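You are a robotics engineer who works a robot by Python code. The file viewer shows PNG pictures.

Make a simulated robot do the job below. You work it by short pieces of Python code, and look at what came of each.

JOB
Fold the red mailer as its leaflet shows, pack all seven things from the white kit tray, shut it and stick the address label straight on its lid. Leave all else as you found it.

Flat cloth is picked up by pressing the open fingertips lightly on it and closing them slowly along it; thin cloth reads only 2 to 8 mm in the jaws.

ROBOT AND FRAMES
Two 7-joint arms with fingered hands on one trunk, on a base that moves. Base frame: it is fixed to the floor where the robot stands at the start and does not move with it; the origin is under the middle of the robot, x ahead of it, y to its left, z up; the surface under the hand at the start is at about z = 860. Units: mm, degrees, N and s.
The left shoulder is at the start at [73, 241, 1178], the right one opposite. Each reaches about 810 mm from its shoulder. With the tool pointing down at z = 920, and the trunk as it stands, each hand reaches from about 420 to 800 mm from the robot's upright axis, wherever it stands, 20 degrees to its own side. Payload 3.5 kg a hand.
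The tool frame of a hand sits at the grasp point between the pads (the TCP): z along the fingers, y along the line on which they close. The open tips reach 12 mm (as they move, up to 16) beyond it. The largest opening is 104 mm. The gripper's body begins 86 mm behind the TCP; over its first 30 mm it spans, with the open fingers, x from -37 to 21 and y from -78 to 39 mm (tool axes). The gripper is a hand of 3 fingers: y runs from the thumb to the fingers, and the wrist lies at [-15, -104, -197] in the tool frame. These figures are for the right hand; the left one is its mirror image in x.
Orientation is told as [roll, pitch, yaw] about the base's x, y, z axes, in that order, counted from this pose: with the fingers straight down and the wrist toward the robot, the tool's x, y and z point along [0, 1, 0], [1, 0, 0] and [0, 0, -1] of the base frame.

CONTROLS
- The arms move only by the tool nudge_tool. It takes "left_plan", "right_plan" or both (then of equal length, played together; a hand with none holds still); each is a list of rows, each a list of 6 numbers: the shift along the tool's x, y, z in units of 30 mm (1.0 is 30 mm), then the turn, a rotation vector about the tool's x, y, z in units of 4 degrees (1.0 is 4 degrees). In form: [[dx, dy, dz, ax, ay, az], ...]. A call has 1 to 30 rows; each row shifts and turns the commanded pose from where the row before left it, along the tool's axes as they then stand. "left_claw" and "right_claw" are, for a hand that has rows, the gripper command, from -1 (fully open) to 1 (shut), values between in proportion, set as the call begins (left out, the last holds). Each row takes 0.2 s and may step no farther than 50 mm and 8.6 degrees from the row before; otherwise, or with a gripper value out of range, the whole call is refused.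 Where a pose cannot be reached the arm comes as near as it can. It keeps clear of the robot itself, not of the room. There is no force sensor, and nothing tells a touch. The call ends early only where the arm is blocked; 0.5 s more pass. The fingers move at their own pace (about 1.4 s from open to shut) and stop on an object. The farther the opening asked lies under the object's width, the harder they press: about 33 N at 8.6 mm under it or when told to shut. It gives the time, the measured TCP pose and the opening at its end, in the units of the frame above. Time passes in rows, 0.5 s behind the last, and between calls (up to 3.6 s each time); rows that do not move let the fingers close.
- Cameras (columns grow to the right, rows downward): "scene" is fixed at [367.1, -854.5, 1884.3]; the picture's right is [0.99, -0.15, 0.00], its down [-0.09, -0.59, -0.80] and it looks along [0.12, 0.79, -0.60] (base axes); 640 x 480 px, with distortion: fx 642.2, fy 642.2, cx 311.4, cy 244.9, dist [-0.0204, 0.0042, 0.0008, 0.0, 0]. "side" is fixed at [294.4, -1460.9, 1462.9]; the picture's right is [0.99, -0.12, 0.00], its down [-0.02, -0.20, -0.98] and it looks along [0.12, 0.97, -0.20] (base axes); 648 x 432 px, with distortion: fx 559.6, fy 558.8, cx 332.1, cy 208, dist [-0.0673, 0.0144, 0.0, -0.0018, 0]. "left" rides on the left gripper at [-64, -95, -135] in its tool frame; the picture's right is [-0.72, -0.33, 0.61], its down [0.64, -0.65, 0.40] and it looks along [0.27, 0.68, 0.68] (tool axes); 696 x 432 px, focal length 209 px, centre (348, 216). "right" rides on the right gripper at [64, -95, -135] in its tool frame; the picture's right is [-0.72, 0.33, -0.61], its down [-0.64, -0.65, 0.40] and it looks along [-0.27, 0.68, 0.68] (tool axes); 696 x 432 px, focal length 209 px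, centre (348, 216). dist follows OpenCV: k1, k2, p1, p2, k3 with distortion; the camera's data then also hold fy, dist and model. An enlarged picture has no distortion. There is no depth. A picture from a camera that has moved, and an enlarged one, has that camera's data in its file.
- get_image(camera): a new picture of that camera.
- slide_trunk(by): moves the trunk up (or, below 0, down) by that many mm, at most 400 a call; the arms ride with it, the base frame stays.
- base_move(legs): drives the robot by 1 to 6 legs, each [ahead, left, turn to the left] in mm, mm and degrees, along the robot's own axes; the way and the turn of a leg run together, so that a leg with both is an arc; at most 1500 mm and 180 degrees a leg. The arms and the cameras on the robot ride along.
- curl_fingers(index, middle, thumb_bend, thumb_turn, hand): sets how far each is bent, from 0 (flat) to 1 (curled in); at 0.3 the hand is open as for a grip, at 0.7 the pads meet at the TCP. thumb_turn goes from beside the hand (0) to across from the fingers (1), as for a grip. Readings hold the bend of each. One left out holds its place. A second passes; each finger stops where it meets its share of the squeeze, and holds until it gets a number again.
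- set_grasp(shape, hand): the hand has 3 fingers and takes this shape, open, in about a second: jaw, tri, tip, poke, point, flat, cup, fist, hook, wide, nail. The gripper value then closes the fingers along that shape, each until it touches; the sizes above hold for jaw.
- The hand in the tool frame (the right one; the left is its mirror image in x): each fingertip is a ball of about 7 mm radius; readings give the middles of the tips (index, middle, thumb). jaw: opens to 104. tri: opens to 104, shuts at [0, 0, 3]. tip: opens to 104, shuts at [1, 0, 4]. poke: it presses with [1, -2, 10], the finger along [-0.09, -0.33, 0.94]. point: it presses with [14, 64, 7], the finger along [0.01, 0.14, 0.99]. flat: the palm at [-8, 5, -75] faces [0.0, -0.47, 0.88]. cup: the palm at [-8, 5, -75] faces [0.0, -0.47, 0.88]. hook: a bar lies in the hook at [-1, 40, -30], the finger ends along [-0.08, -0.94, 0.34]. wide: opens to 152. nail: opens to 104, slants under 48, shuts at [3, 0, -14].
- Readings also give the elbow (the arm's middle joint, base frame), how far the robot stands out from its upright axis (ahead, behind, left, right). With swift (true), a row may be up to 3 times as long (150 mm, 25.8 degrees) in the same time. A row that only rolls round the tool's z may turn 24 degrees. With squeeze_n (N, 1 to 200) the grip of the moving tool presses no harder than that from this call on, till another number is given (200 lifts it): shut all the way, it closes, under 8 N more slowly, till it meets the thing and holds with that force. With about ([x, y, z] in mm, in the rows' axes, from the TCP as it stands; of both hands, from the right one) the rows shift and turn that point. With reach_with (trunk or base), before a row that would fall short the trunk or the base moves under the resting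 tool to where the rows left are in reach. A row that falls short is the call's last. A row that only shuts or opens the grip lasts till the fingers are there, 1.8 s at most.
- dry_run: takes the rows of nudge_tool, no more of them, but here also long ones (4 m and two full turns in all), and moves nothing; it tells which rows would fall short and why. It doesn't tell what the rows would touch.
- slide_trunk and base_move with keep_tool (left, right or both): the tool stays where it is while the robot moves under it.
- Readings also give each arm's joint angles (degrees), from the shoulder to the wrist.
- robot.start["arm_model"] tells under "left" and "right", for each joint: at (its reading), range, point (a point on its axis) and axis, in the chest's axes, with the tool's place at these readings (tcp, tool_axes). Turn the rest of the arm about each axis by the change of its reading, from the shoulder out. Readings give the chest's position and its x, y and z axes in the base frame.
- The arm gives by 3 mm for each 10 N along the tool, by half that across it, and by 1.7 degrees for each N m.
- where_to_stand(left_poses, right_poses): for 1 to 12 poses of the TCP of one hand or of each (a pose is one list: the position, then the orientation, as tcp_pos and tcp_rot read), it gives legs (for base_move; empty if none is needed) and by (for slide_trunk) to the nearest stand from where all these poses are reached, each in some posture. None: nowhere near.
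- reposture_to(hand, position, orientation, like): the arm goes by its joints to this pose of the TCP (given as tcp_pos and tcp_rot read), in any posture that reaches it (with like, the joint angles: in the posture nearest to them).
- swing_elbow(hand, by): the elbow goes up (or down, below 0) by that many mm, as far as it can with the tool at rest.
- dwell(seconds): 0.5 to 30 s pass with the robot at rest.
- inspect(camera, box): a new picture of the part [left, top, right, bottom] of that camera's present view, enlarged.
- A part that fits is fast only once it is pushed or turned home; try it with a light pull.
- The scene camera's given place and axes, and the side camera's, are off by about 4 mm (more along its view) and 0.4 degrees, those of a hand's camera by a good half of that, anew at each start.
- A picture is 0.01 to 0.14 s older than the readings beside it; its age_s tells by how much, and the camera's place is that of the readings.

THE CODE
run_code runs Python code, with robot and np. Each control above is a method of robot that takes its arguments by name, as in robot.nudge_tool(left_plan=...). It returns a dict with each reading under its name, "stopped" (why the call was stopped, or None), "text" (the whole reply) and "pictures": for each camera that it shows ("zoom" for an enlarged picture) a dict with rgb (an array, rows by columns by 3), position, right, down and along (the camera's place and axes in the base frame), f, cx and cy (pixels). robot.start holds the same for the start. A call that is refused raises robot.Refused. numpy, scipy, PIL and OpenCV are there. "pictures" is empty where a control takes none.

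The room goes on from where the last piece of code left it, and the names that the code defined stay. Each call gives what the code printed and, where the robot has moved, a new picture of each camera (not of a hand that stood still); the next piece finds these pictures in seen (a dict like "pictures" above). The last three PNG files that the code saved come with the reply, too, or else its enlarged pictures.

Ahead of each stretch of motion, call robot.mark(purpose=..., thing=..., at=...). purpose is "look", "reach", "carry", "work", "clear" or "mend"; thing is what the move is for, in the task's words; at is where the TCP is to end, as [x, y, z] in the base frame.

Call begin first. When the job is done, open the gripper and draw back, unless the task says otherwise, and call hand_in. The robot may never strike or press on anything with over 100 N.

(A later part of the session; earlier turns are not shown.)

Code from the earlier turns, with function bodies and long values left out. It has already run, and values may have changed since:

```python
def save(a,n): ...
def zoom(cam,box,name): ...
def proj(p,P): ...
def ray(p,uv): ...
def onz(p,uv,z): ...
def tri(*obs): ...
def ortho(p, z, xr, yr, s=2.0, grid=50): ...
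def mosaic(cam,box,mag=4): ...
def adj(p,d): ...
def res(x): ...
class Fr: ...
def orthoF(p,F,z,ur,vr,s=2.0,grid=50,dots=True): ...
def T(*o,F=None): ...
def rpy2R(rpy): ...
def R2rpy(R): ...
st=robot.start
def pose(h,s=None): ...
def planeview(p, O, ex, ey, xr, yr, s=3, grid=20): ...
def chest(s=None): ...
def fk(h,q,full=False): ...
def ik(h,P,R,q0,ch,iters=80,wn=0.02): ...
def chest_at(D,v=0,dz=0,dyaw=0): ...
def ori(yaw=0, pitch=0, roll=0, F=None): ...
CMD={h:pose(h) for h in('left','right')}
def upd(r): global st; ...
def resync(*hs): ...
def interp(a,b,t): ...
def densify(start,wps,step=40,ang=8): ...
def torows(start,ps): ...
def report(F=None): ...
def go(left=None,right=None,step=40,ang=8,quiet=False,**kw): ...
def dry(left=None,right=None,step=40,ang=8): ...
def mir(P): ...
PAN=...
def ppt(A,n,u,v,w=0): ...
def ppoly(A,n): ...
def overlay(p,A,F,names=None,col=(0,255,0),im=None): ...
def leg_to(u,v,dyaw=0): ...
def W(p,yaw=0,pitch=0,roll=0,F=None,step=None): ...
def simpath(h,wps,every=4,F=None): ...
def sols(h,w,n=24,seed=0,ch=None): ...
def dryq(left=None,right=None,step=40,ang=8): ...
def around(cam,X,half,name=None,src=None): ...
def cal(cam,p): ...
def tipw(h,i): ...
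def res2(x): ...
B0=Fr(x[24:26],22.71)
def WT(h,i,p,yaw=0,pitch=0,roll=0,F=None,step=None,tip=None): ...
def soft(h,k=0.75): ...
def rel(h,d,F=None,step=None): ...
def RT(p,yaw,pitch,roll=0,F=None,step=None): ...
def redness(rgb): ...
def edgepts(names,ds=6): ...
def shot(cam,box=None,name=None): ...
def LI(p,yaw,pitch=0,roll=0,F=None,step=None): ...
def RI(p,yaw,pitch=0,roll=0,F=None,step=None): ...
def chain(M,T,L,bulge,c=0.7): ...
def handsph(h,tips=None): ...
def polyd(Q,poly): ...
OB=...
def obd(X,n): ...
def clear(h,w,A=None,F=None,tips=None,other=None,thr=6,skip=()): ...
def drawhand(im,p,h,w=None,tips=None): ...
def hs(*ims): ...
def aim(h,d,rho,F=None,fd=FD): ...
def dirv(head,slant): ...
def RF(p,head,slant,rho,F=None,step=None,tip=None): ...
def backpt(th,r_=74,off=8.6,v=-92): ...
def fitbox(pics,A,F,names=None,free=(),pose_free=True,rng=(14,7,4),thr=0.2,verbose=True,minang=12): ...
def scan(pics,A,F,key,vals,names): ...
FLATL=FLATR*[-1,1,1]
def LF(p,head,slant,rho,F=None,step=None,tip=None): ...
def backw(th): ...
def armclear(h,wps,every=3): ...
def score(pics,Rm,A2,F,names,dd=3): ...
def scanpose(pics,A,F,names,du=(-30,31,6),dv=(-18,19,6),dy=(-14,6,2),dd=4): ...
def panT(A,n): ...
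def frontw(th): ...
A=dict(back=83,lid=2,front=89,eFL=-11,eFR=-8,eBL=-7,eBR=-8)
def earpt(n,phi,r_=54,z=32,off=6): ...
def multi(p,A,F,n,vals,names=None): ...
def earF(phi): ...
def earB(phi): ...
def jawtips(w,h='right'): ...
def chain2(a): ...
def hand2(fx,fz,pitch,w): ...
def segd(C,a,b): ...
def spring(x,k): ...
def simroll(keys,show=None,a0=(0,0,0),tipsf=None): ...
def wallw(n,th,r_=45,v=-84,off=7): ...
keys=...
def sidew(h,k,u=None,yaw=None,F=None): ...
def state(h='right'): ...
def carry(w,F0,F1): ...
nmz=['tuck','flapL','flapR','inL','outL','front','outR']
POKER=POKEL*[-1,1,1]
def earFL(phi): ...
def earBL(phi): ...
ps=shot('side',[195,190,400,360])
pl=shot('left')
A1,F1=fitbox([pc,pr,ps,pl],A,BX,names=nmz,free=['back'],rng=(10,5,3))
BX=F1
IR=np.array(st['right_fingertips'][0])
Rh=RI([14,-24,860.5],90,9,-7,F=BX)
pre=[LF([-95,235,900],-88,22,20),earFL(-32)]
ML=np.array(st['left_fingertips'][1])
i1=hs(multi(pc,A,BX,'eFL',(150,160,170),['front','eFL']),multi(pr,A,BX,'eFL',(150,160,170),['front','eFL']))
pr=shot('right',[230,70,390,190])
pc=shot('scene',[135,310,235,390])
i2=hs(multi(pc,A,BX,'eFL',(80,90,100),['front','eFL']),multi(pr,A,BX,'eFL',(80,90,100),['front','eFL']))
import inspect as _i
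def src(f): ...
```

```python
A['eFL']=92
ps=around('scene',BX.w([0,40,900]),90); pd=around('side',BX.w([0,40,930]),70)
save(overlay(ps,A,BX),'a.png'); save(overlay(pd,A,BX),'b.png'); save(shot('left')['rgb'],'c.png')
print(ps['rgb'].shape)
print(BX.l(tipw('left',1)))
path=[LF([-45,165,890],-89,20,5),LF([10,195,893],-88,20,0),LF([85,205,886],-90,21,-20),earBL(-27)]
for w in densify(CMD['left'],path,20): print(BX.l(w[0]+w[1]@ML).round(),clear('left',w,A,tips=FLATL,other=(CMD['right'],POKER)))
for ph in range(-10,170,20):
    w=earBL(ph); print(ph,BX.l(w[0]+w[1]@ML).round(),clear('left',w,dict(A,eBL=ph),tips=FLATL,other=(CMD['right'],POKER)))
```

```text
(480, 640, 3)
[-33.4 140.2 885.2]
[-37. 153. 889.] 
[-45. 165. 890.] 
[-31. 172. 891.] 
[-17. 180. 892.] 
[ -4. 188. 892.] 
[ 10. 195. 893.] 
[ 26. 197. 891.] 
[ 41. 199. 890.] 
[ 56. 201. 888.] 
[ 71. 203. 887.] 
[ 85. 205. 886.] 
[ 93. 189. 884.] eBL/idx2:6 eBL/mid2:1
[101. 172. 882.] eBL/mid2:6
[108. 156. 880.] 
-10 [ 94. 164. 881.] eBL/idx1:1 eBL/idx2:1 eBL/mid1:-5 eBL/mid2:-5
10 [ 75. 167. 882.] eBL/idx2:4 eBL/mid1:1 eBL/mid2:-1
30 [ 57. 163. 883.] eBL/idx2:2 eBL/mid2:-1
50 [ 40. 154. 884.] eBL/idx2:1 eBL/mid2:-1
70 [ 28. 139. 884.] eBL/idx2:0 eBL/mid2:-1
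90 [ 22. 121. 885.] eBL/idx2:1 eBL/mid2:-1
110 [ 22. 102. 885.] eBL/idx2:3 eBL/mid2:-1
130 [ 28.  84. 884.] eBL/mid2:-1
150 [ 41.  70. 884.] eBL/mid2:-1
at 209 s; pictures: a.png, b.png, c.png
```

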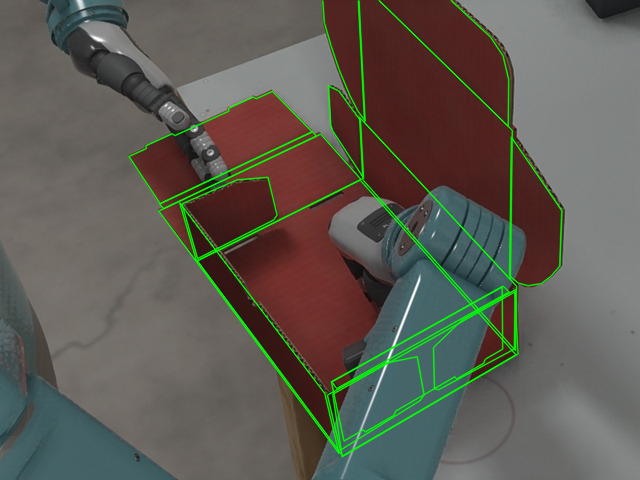

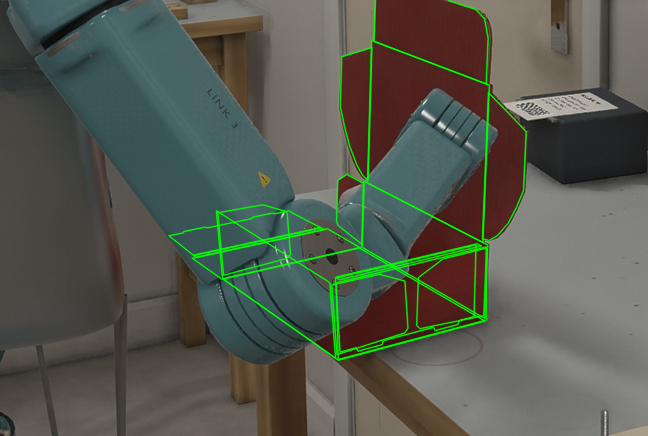

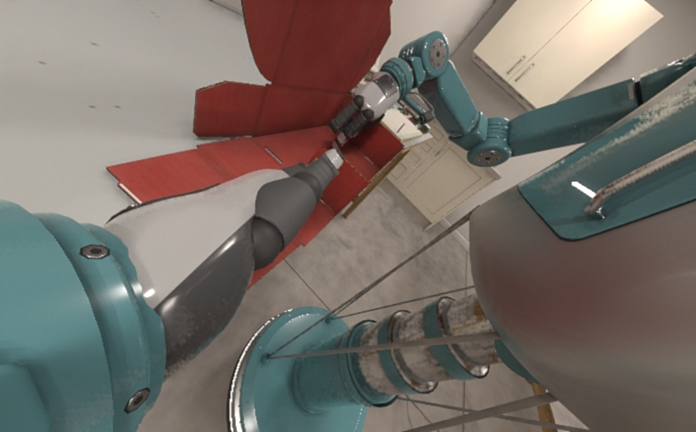

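```python
path=[LF([-42,160,889],-89,20,5),LF([10,193,892],-88,20,0),LF([90,206,886],-90,21,-20),earBL(-27)]
arc=[earBL(p) for p in list(range(-10,166,12))+[166]]
print(dryq(left=path+arc,step=40)); print(armclear('left',path+arc))
print(clear('left',earBL(166),dict(A,eBL=166),tips=FLATL,other=(CMD['right'],POKER),thr=10))
robot.mark(purpose='reach',thing='back left ear of the mailer',at=[float(v) for v in earBL(-27)[0]])
go(left=path,step=32,quiet=True)
robot.mark(purpose='work',thing='back left ear of the mailer',at=[float(v) for v in earBL(166)[0]])
r=go(left=arc,step=16)
ps=around('scene',BX.w([0,40,900]),90); save(overlay(ps,dict(A,eBL=166),BX),'a.png')
```

```text
every row is in reach
True
(75, 'table', 23)
eBL/mid1:7 eBL/mid2:0
left tcp [-168.2  110.9  889.4] err [ 1.1 -1.7 -1.8] [-0.1 -0.1  0.3] w 0.1 tips [-81.4  64.8 904.1] [-72.1  63.8 881.4] [-105.5   93.1  943.7] q [ 15  41 -36  93 108 -58 -12]
right tcp [-100.9  -20.7  871.9] err [0.3 4.1 8.5] [ 0.6 -0.   0. ] w 0.0 tips [-104.1  -28.8  870.8] [-95.6 -32.4 918.3] [-110.8  -31.   910.8] q [ 28  23 -43  98  68 -67 -59]
at 215 s; pictures: scene, left, side, a.png
```

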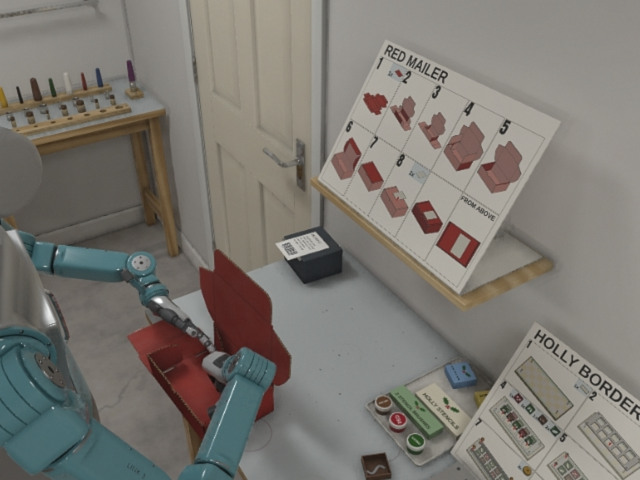

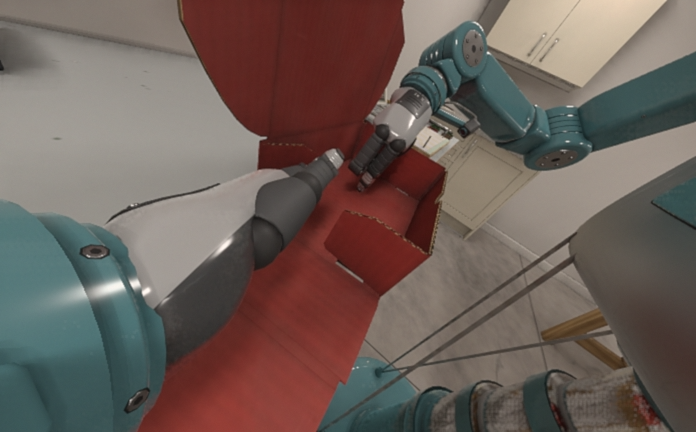

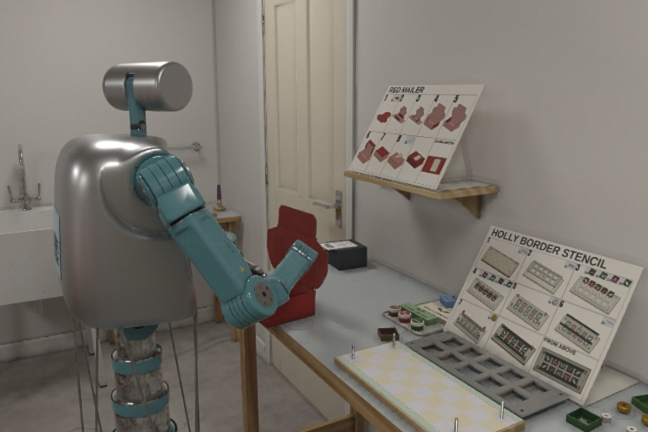

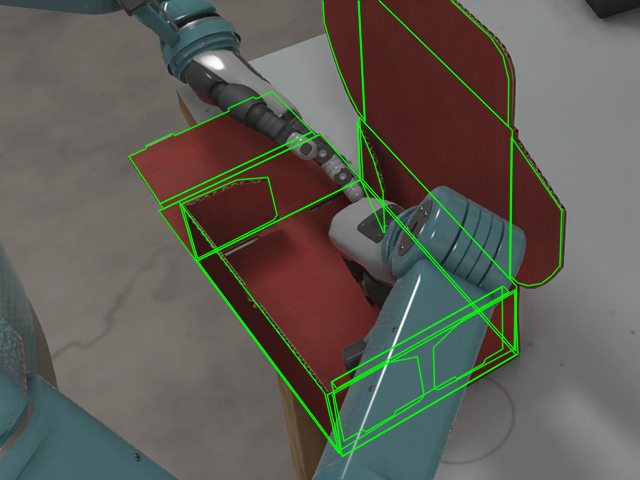

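```python
upd(robot.dwell(seconds=2))
robot.mark(purpose='clear',thing='back left ear of the mailer',at=[float(v) for v in earBL(68)[0]])
r=go(left=[earBL(p) for p in (150,132,114,96,80,68)],step=18)
A['eBL']=92
ps=around('scene',BX.w([0,60,900]),60); pl=shot('left',[200,90,520,290])
A,BX2=fitbox([ps,pl],A,BX,names=['front','back','lid','eFL','eBL','outL','inL','flapL','tuck','flapR'],free=['back','front','eFL','eBL'],rng=(8,5,3))
save(overlay(ps,A,BX2),'a.png'); save(overlay(pl,A,BX2),'b.png'); save(pl['rgb'],'c.png')
```

```text
left tcp [-192.8  187.5  923.7] err [ 0.8  1.4 -2.4] [ 0.1 -0.2 -0.1] w 0.1 tips [-104.6  145.   907.1] [-102.9  143.3  881.8] [-113.6  175.3  951.3] q [ 13  49 -32  88 123 -71  -2]
right tcp [-102.   -21.5  870.9] err [-0.8  3.2  7.5] [0.2 0.  0. ] w 0.0 tips [-104.9  -32.1  871.7] [-96.7 -32.9 917.4] [-111.9  -31.6  909.9] q [ 28  23 -43  98  67 -67 -59]
n [77, 86] med 0.28 centre [-118.9   -2. ] dyaw 5.82 {'back': 86.1, 'front': 89.5, 'eFL': 89.8, 'eBL': 93.3}
at 220 s; pictures: scene, left, side, a.png, b.png, c.png
```

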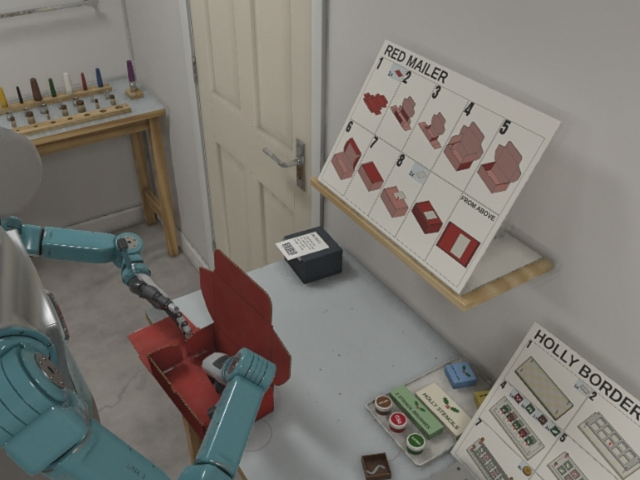

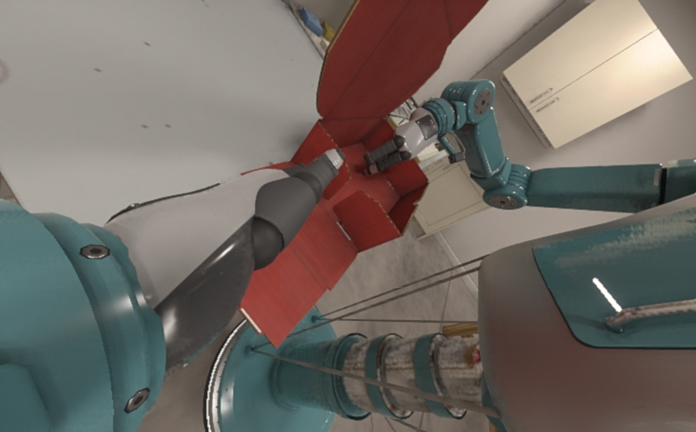

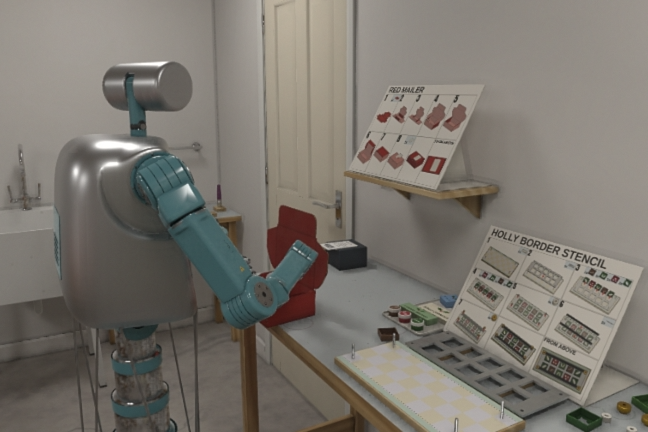

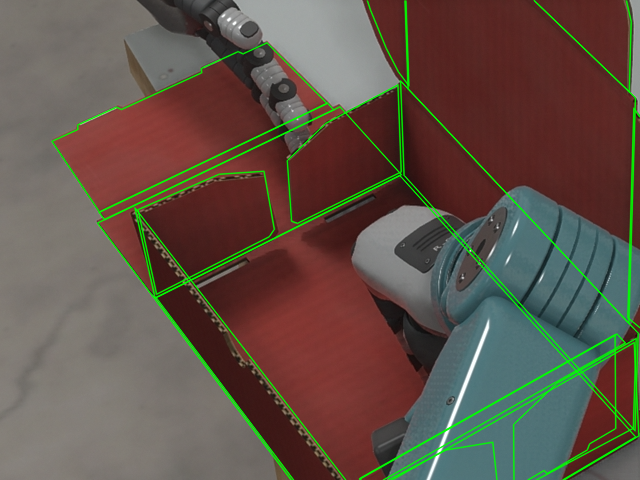

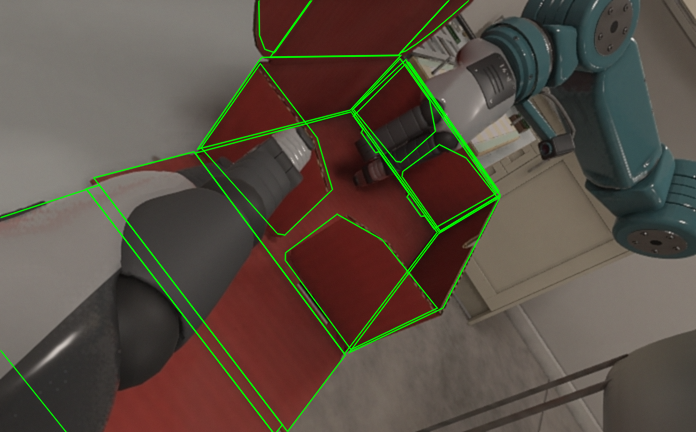

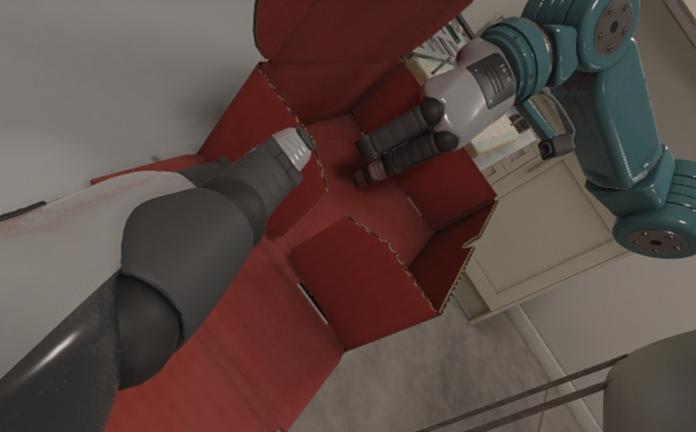

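```python
BX=BX2; A['front']=87
print(st['right_fingertips'],IR,POKER)
SWL=[sidew('left',k,None if i<7 else -2) for i,k in enumerate(keys)]
w1=LF([-10,190,893],-88,18,0); w2=LF([-125,215,895],-88,12,45)
pre=sidew('left',(-110,-58,52,52),-120,82)
print('LF',B0.l(w1[0]),B0.l(w2[0]),B0.l(pre[0]),B0.l(SWL[0][0]))
for w in densify(CMD['left'],[w1,w2],30): print(BX.l(w[0]+w[1]@ML).round(),clear('left',w,A,tips=FLATL,other=(CMD['right'],POKER)))
for w in densify(w2,[pre,SWL[0]],30): print(BX.l(w[0]).round(),clear('left',w,A,tips=jawtips(52,'left'),other=(CMD['right'],POKER)))
for k,w in zip(keys,SWL): print(k,clear('left',w,None,tips=jawtips(k[3],'left'),other=(CMD['right'],POKER),thr=15))
print(dryq(left=[w1,w2,pre]+SWL)); print(armclear('left',[w1,w2,pre]+SWL))
print(simpath('left',[w1,w2,pre]+SWL))
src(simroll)
```

```text
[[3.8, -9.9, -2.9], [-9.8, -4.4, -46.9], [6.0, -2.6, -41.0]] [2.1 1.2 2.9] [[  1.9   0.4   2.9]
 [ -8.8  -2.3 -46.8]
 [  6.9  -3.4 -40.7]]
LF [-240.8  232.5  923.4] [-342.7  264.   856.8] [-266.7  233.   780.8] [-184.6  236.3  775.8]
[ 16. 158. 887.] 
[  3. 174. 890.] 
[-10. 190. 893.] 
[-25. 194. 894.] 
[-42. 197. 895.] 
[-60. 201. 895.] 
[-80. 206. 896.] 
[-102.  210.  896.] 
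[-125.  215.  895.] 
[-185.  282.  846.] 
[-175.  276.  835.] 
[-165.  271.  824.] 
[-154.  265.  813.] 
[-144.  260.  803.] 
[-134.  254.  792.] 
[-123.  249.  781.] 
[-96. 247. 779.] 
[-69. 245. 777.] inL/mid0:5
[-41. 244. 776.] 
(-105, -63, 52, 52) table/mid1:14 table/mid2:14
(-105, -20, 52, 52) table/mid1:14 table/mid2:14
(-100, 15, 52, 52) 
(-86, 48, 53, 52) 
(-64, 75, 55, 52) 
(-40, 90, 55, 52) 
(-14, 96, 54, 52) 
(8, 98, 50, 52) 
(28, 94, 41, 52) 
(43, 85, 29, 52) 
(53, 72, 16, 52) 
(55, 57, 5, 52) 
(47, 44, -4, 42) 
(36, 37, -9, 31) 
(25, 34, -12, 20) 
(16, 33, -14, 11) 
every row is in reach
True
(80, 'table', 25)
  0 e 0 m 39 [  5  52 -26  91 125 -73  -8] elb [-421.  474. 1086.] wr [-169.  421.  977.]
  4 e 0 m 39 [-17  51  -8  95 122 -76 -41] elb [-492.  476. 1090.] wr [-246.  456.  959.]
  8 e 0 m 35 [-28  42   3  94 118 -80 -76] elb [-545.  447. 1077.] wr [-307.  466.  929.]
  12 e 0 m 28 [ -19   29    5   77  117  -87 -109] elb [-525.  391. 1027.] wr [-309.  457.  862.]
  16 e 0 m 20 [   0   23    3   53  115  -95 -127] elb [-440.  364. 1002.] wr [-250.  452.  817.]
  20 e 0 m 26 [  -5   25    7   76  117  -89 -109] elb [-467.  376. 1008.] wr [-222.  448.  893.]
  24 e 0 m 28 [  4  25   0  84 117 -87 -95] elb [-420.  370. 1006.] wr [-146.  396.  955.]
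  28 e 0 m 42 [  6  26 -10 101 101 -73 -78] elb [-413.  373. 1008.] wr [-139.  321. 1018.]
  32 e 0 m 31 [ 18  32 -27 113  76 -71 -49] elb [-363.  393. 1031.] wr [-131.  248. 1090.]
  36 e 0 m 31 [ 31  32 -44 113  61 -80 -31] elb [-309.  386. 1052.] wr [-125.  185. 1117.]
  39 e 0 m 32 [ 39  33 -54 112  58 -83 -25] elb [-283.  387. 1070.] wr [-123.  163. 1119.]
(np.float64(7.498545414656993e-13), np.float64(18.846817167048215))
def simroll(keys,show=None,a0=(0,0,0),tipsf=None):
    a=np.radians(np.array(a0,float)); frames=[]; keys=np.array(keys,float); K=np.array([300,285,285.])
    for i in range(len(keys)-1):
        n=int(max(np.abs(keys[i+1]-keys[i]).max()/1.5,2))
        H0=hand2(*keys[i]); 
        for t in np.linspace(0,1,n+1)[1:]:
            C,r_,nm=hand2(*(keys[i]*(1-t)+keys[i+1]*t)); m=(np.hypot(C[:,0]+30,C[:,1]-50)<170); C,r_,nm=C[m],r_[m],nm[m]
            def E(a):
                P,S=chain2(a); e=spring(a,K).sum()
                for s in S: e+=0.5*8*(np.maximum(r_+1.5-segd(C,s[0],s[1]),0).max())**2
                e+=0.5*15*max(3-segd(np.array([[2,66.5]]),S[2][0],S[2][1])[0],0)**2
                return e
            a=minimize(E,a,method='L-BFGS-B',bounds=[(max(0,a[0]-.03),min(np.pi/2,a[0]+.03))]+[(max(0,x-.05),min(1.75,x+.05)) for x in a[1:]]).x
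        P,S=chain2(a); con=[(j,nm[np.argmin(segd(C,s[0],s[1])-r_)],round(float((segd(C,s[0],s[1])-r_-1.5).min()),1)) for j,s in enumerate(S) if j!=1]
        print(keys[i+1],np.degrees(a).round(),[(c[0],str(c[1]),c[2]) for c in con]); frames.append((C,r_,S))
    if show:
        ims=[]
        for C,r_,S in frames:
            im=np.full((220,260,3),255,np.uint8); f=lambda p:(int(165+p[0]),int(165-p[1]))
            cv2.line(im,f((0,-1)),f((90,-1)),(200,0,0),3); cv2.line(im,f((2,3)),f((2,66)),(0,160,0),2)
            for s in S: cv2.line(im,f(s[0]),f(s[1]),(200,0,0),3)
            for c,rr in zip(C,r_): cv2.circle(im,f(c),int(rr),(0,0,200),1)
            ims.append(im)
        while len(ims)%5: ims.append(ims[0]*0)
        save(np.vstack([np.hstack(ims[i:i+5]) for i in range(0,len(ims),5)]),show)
at 220 s; pictures: scene, side
```

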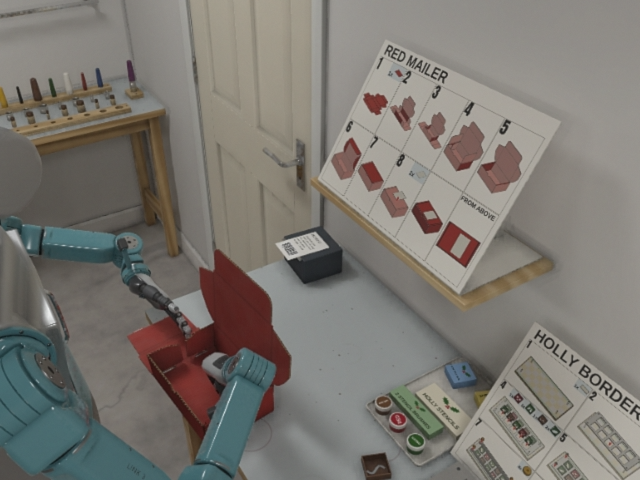

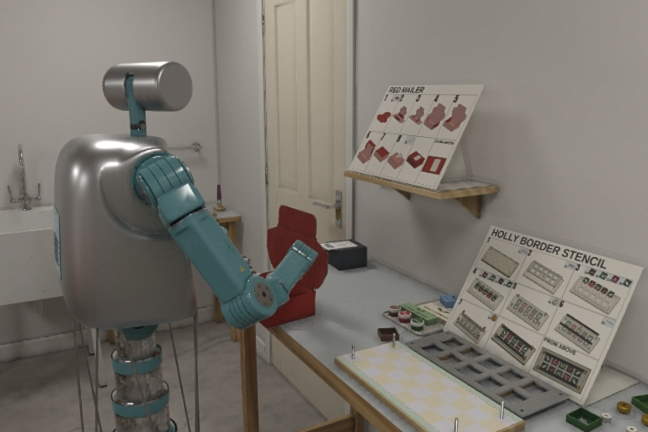

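```python
print({k:v for k,v in st.items() if 'right' in k})
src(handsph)
for v in (-24,-12,0,8):
    for p in (9,15,20,24):
        w=RI([14,v,870],90,p,-7,F=BX)
        c=clear('right',w,dict(A,outL=90,stripL=90,inL=0),tips=POKER,thr=10,skip=('base','table'))
        o=[clear('left',x,None,tips=jawtips(k[3],'left'),other=(w,POKER),thr=14,skip=('table',)) for k,x in zip(keys,SWL)]
        print(v,p,c,'|',[(i,s) for i,s in enumerate(o) if s])
```

```text
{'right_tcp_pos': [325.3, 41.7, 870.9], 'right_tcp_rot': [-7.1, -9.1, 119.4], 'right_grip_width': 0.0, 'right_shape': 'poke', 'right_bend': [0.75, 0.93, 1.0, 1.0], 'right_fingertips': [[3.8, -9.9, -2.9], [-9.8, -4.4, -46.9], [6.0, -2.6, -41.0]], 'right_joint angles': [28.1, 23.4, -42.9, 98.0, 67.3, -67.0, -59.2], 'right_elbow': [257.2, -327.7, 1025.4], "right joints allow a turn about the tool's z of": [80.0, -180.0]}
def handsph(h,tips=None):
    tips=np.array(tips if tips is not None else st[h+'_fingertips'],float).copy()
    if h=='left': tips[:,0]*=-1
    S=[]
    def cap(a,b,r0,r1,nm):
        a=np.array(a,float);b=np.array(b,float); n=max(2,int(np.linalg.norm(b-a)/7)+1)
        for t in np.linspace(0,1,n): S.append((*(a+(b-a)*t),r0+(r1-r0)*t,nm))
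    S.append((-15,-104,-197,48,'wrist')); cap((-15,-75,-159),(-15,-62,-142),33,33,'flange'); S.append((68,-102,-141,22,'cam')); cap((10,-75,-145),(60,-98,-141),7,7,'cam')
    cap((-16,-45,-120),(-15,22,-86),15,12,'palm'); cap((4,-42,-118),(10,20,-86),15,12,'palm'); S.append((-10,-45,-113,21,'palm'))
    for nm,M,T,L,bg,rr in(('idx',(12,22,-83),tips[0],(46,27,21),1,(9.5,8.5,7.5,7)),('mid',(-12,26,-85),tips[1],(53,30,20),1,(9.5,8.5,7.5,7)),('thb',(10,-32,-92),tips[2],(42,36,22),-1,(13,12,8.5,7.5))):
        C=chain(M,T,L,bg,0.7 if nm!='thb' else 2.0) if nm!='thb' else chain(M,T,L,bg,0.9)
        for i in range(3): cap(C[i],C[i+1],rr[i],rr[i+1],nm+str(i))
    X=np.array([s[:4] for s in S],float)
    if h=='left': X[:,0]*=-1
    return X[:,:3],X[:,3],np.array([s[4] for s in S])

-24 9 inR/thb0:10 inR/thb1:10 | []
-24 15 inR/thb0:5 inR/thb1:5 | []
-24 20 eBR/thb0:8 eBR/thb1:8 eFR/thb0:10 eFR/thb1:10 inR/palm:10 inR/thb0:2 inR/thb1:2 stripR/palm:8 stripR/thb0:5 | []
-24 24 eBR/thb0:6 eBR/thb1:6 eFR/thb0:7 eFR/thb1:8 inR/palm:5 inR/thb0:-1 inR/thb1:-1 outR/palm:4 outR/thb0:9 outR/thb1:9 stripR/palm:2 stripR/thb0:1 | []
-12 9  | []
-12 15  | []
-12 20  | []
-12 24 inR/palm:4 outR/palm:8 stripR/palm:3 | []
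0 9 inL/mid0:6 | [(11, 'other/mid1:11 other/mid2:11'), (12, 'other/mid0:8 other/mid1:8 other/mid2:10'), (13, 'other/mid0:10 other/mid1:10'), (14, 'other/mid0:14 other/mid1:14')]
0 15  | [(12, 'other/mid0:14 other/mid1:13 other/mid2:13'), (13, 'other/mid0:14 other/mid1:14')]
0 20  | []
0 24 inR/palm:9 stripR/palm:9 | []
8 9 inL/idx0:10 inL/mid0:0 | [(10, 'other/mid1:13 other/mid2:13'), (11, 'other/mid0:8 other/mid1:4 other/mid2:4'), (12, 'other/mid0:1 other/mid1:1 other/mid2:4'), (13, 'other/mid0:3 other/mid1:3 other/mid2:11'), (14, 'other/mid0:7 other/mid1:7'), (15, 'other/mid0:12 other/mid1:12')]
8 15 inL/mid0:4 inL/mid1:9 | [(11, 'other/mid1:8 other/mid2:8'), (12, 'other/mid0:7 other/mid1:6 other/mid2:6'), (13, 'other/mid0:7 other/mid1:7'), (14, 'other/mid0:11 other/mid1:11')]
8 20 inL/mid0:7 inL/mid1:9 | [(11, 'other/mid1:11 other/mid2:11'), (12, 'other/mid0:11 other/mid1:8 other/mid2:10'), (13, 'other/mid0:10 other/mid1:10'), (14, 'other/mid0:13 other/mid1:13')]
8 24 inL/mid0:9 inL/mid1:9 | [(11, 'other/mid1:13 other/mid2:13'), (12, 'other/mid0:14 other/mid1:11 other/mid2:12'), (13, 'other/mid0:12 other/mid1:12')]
at 220 s; pictures: none, as the robot has not moved
```

```python
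Rh=RI([14,-6,858],90,20,-7,F=BX)
robot.mark(purpose='reach',thing='left side panel of the mailer (right finger holds the floor)',at=[float(v) for v in SWL[0][0]])
r=go(left=[w1,w2],right=[RI([14,-24,872],90,10,-7,F=BX,step=12),RI([14,-12,878],90,18,-7,F=BX,step=12),RI([14,-6,872],90,20,-7,F=BX,step=8),Rh+(5,)],step=30)
upd(robot.set_grasp(shape='jaw',hand='left'))
r=go(left=[pre,SWL[0]],step=26,left_claw=0.0)
print(st['right_fingertips'],st['right_bend'])
ps=around('scene',BX.w([0,60,900]),70)
A,BX2=fitbox([ps],A,BX,names=['front','back','lid','eFL','eBL','outL','inL','flapL','tuck','flapR'],free=['back','eFL','eBL'],rng=(8,5,3))
save(overlay(ps,A,BX2),'a.png')
```

```text
left tcp [-343.1  262.5  855.2] err [-0.4 -1.5 -1.6] [ 0.2 -0.2  0.1] w 0.1 tips [-284.9  202.4  908.7] [-265.2  197.2  893.4] [-317.1  239.2  932.4] q [-29  55  -8  96 128 -70 -74]
right tcp [-103.5   -8.4  871.3] err [-1.2  0.1 10.7] [0.9 0.3 0.3] w 0.0 tips [-104.9   -8.   868.2] [-96.7 -28.7 914.4] [-112.1  -26.5  907.7] q [ 25  22 -39  92  80 -64 -73]
left tcp [-183.6  234.4  774.7] err [ 1.  -1.9 -1.1] [-0.1 -0.1 -0.1] w 51.4 tips [-184.5  209.9  798.6] [-167.4  213.9  798. ] [-188.3  251.8  746.7] q [   8   27   -9   44  123  -92 -130]
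right tcp [-103.3   -9.   871.8] err [-0.9 -0.5 11.2] [0.8 0.3 0.2] w 0.0 tips [-105.4   -6.   869.2] [-96.4 -29.2 914.9] [-111.9  -27.   908.2] q [ 25  22 -39  92  80 -64 -73]
[[2.1, 2.2, 3.4], [-9.8, -4.4, -46.9], [6.0, -2.6, -41.0]] [0.71, 0.93, 1.0, 1.0]
n [109] med 0.25 centre [-118.4   -2.5] dyaw 5.95 {'back': 86.4, 'eFL': 98.0, 'eBL': 97.8}
at 227 s; pictures: scene, right, left, side, a.png
```

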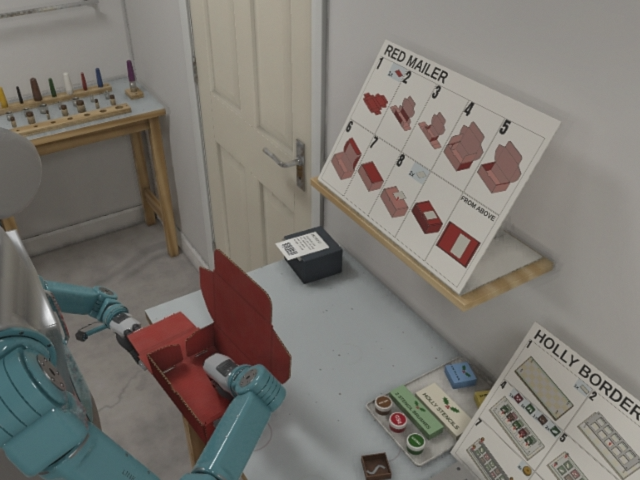

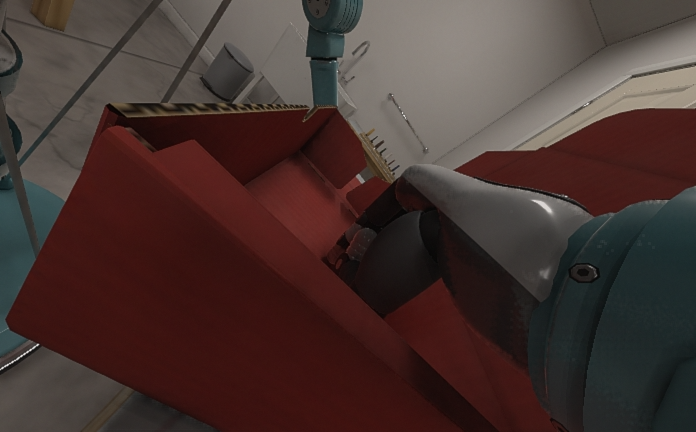

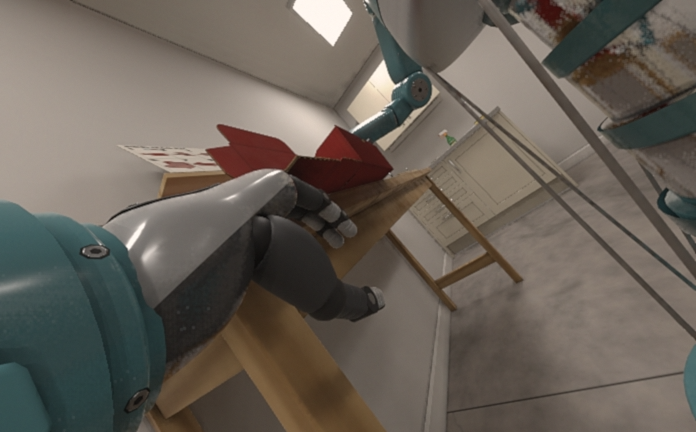

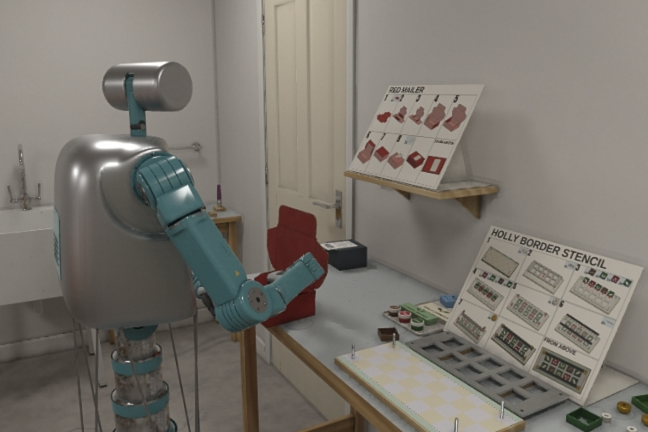

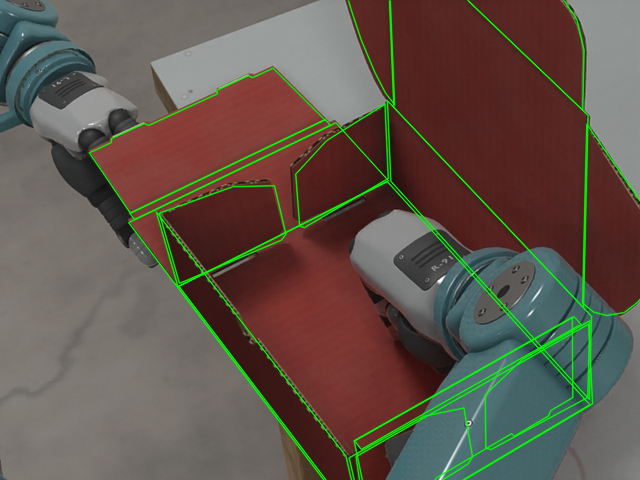

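```python
BX=BX2; A.update(eFL=92,eBL=92)
SWL=[sidew('left',k,None if i<7 else -2) for i,k in enumerate(keys)]
robot.mark(purpose='work',thing='left side of the mailer',at=[float(v) for v in SWL[11][0]])
r=go(left=SWL[1:8],step=16)
ps=around('scene',BX.w([0,80,910]),70); save(overlay(ps,dict(A,outL=90,stripL=45,inL=20),BX,names=['base','back','front','outL']),'a.png')
```

```text
left tcp [-132.7  131.1  935.5] err [ 1.3  2.7 -2.1] [-0.2 -0.3 -0.2] w 50.3 tips [-137.   108.1  955.2] [-119.4  108.1  957.4] [-135.   149.9  908.1] q [  6  34 -16  94 121 -69 -93]
right tcp [-102.5   -4.7  873.4] err [-0.2  3.8 12.8] [1.2 0.1 0.1] w 0.0 tips [-103.8   -9.6  870.8] [-95.8 -25.1 916.4] [-111.2  -22.9  909.7] q [ 25  22 -39  92  80 -64 -73]
at 231 s; pictures: scene, right, left, side, a.png
```

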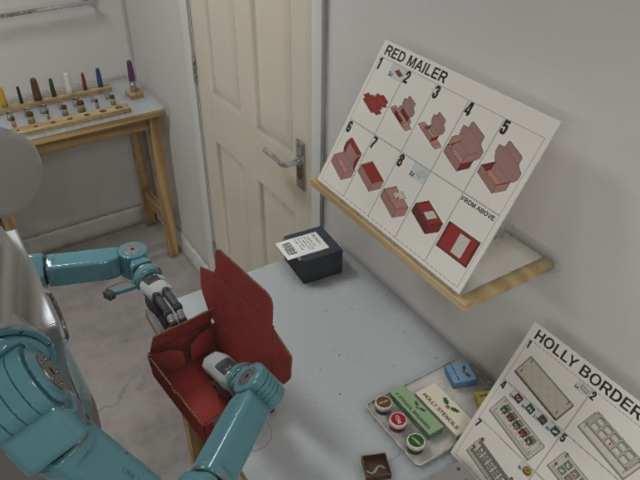

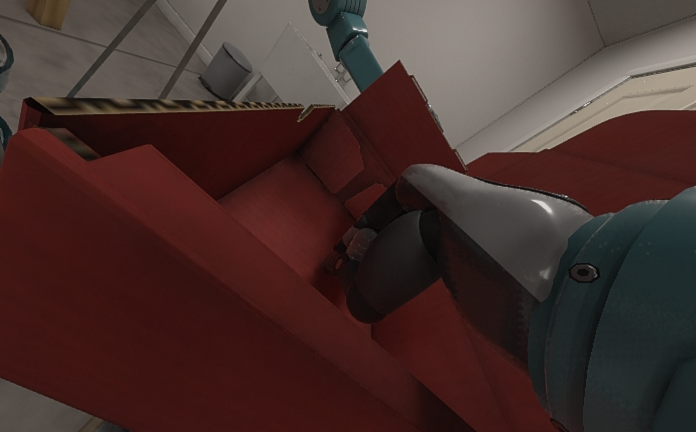

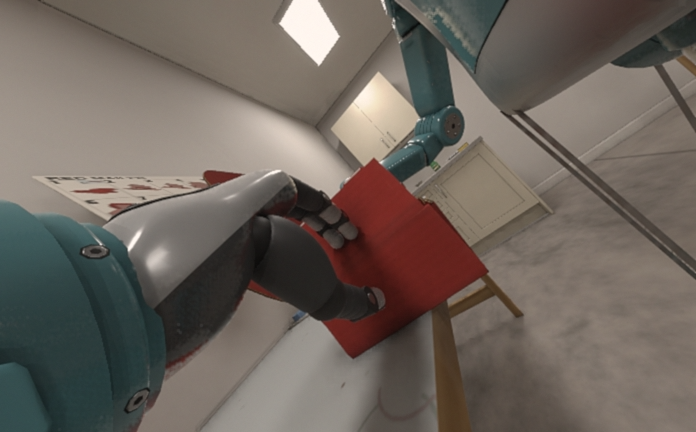

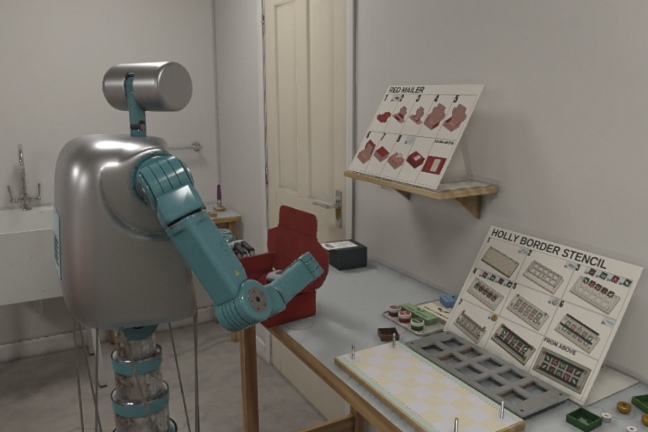

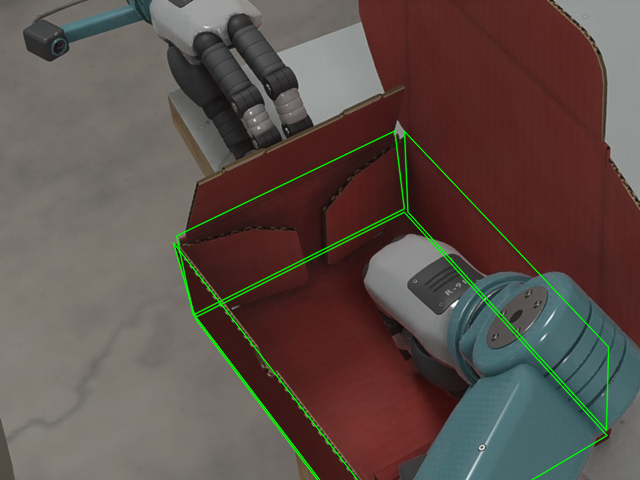

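```python
ps=around('scene',BX.w([0,95,900]),45); pr=shot('right',[260,50,480,230])
A2=dict(A,outL=92,stripL=12,inL=10,eFL=105,eBL=100)
for n,vals in (('stripL',(0,10,20,30)),):
    pass
A2,F2=fitbox([ps,pr],A2,BX,names=['front','back','outL','stripL','inL'],free=['outL','stripL','inL'],rng=(14,8,4))
save(multi(ps,A2,F2,'eFL',(90,100,110,120)),'a.png'); save(multi(ps,A2,F2,'eBL',(90,100,110,120)),'b.png'); save(overlay(dict(pr,rgb=(pr['rgb']*1.8).clip(0,255)),A2,F2,names=['base','front','outL','inL','eFL','eBL']),'c.png')
```

```text
n [48, 41] med 0.23 centre [-117.4   -6.1] dyaw 6.39 {'outL': 86.1, 'stripL': 58.7, 'inL': -29.1}
at 231 s; pictures: a.png, b.png, c.png
```

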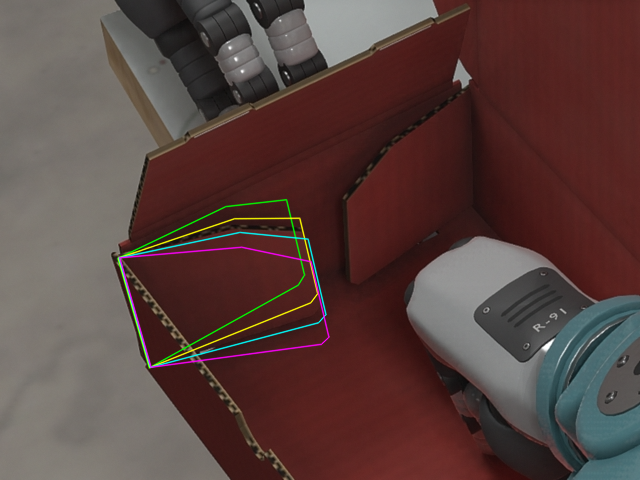

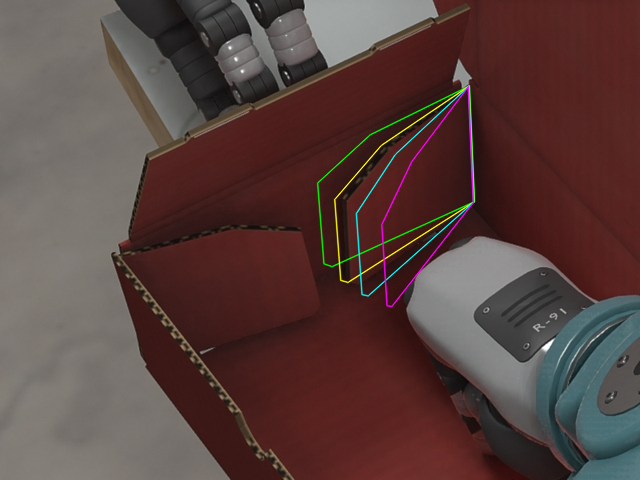

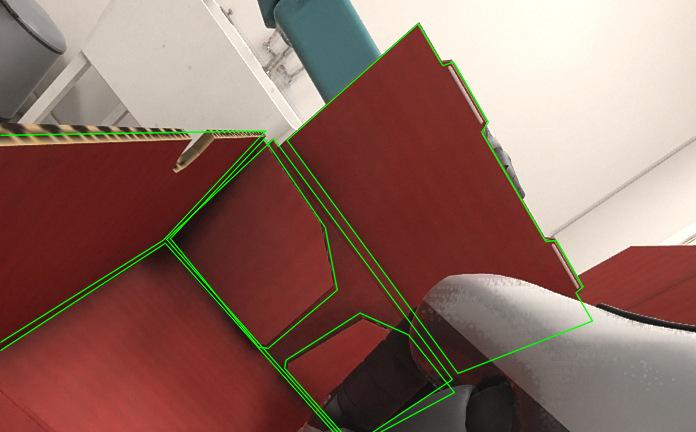

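```python
BX=F2
SWL=[sidew('left',k,None if i<7 else -2) for i,k in enumerate(keys)]
robot.mark(purpose='work',thing='left inner panel of the mailer',at=[float(v) for v in SWL[11][0]])
r=go(left=SWL[8:12],step=10,ang=5)
ps=around('scene',BX.w([0,85,900]),50); pr=shot('right',[260,50,480,230]); pl=shot('left',[280,120,560,340])
A2=dict(A,outL=90,stripL=80,inL=40,eFL=100,eBL=100)
A2,F2=fitbox([ps,pr,pl],A2,BX,names=['front','back','outL','lid','flapL'],free=['outL','back'],rng=(10,6,4))
save(overlay(ps,A2,F2,names=['base','front','back','outL','inL']),'a.png'); save((pr['rgb']*1.8).clip(0,255),'b.png'); save(overlay(pl,A2,F2,names=['base','front','outL']),'c.png')
```

```text
left tcp [-128.7   86.9  920.4] err [ 1.1 -0.2 -0.2] [-0.1 -0.3  0.3] w 52.2 tips [-131.    54.   919.6] [-114.2   55.   919.9] [-133.   119.4  914.5] q [ 29  36 -43 114  68 -69 -35]
right tcp [-105.2  -10.4  872. ] err [-2.9 -1.9 11.4] [0.7 0.3 0.4] w 0.0 tips [-106.5  -15.3  869.4] [-98.3 -30.5 915.2] [-114.3  -30.1  907.7] q [ 25  22 -39  92  80 -64 -72]
n [37, 36, 62] med 0.42 centre [-119.    -9.4] dyaw 6.02 {'outL': 88.6, 'back': 86.4}
at 234 s; pictures: scene, right, left, side, a.png, b.png, c.png
```

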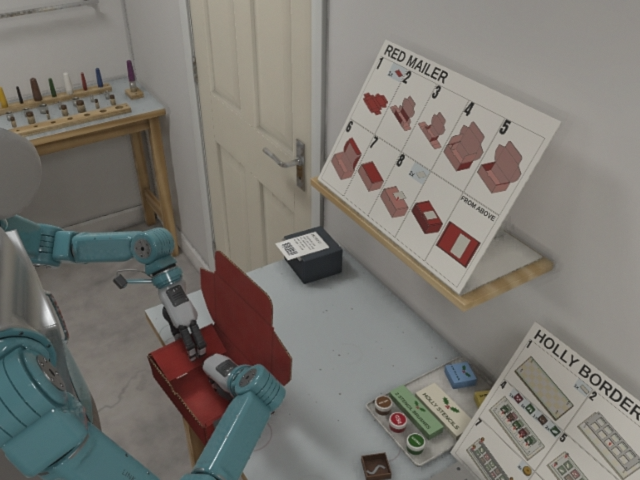

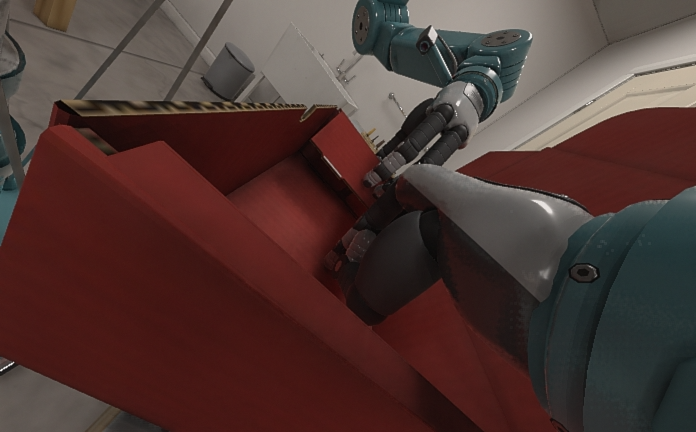

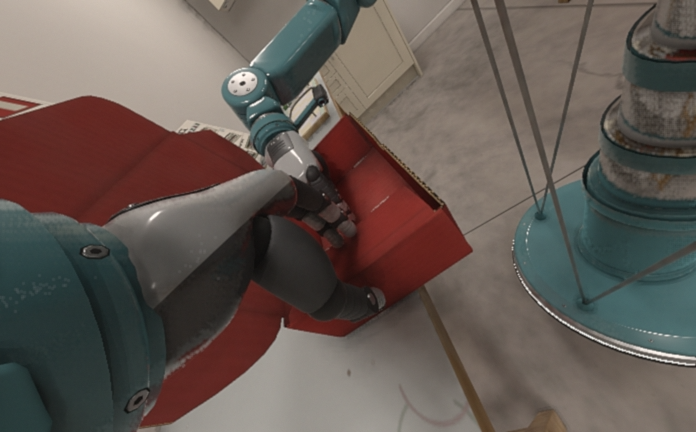

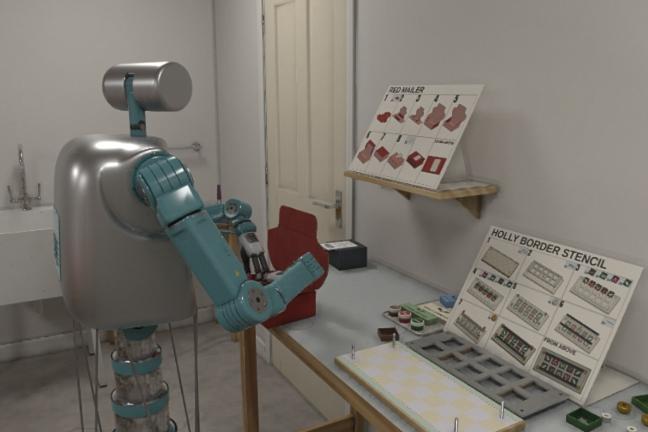

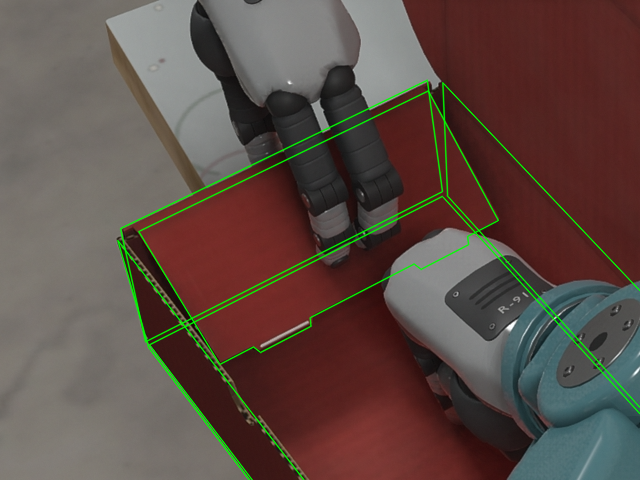

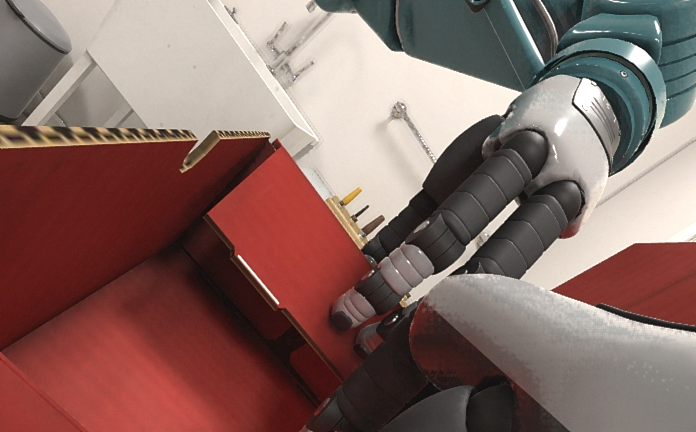

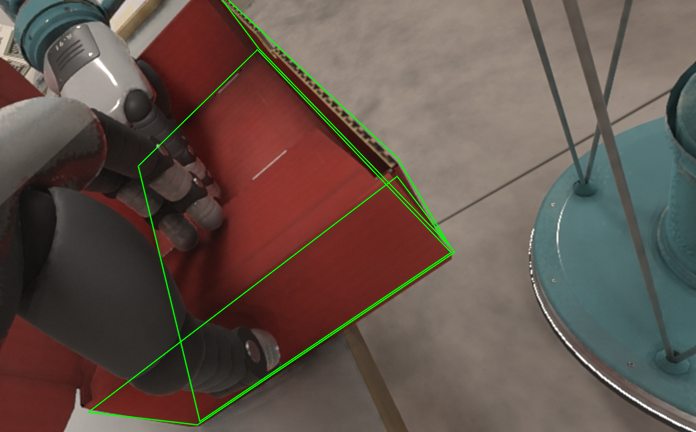

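```python
BX=F2
robot.mark(purpose='work',thing='left inner panel of the mailer',at=[float(v) for v in sidew('left',(19,43,-8,11),-2)[0]])
for k in [(47,44,-4,42),(36,37,-9,31),(25,36,-12,20)]:
    r=go(left=[sidew('left',k,-2)],step=7,ang=4,left_claw=1-2*k[3]/104,quiet=True); print(k,st['left_grip_width'])
    if r['stopped']: break
report(BX)
ps=around('scene',BX.w([0,85,900]),50); pr=shot('right',[260,70,480,250])
save(ps['rgb'],'a.png'); save((pr['rgb']*1.8).clip(0,255),'b.png')
```

```text
(47, 44, -4, 42) 42.2
(36, 37, -9, 31) 31.5
(25, 36, -12, 20) 21.9
left tcp [ -1.1 109.1 906.2] err [0.9 2.5 0.2] [-0.2 -0.4  0.2] w 21.9 tips [ -7.5  95.1 900.6] [ 11.1  93.1 899.9] [ -1.7 125.  907.1] q [ 37  31 -52 113  57 -83 -25]
right tcp [ 17.9   0.2 871.2] err [ 1.2  1.  10.6] [ 1.2 -0.2  0.1] w 0.0 tips [ 17.5   6.  869.2] [ 22.2 -20.9 914.2] [  6.2 -17.3 907.1] q [ 25  22 -39  92  81 -63 -73]
at 237 s; pictures: scene, right, left, side, a.png, b.png
```

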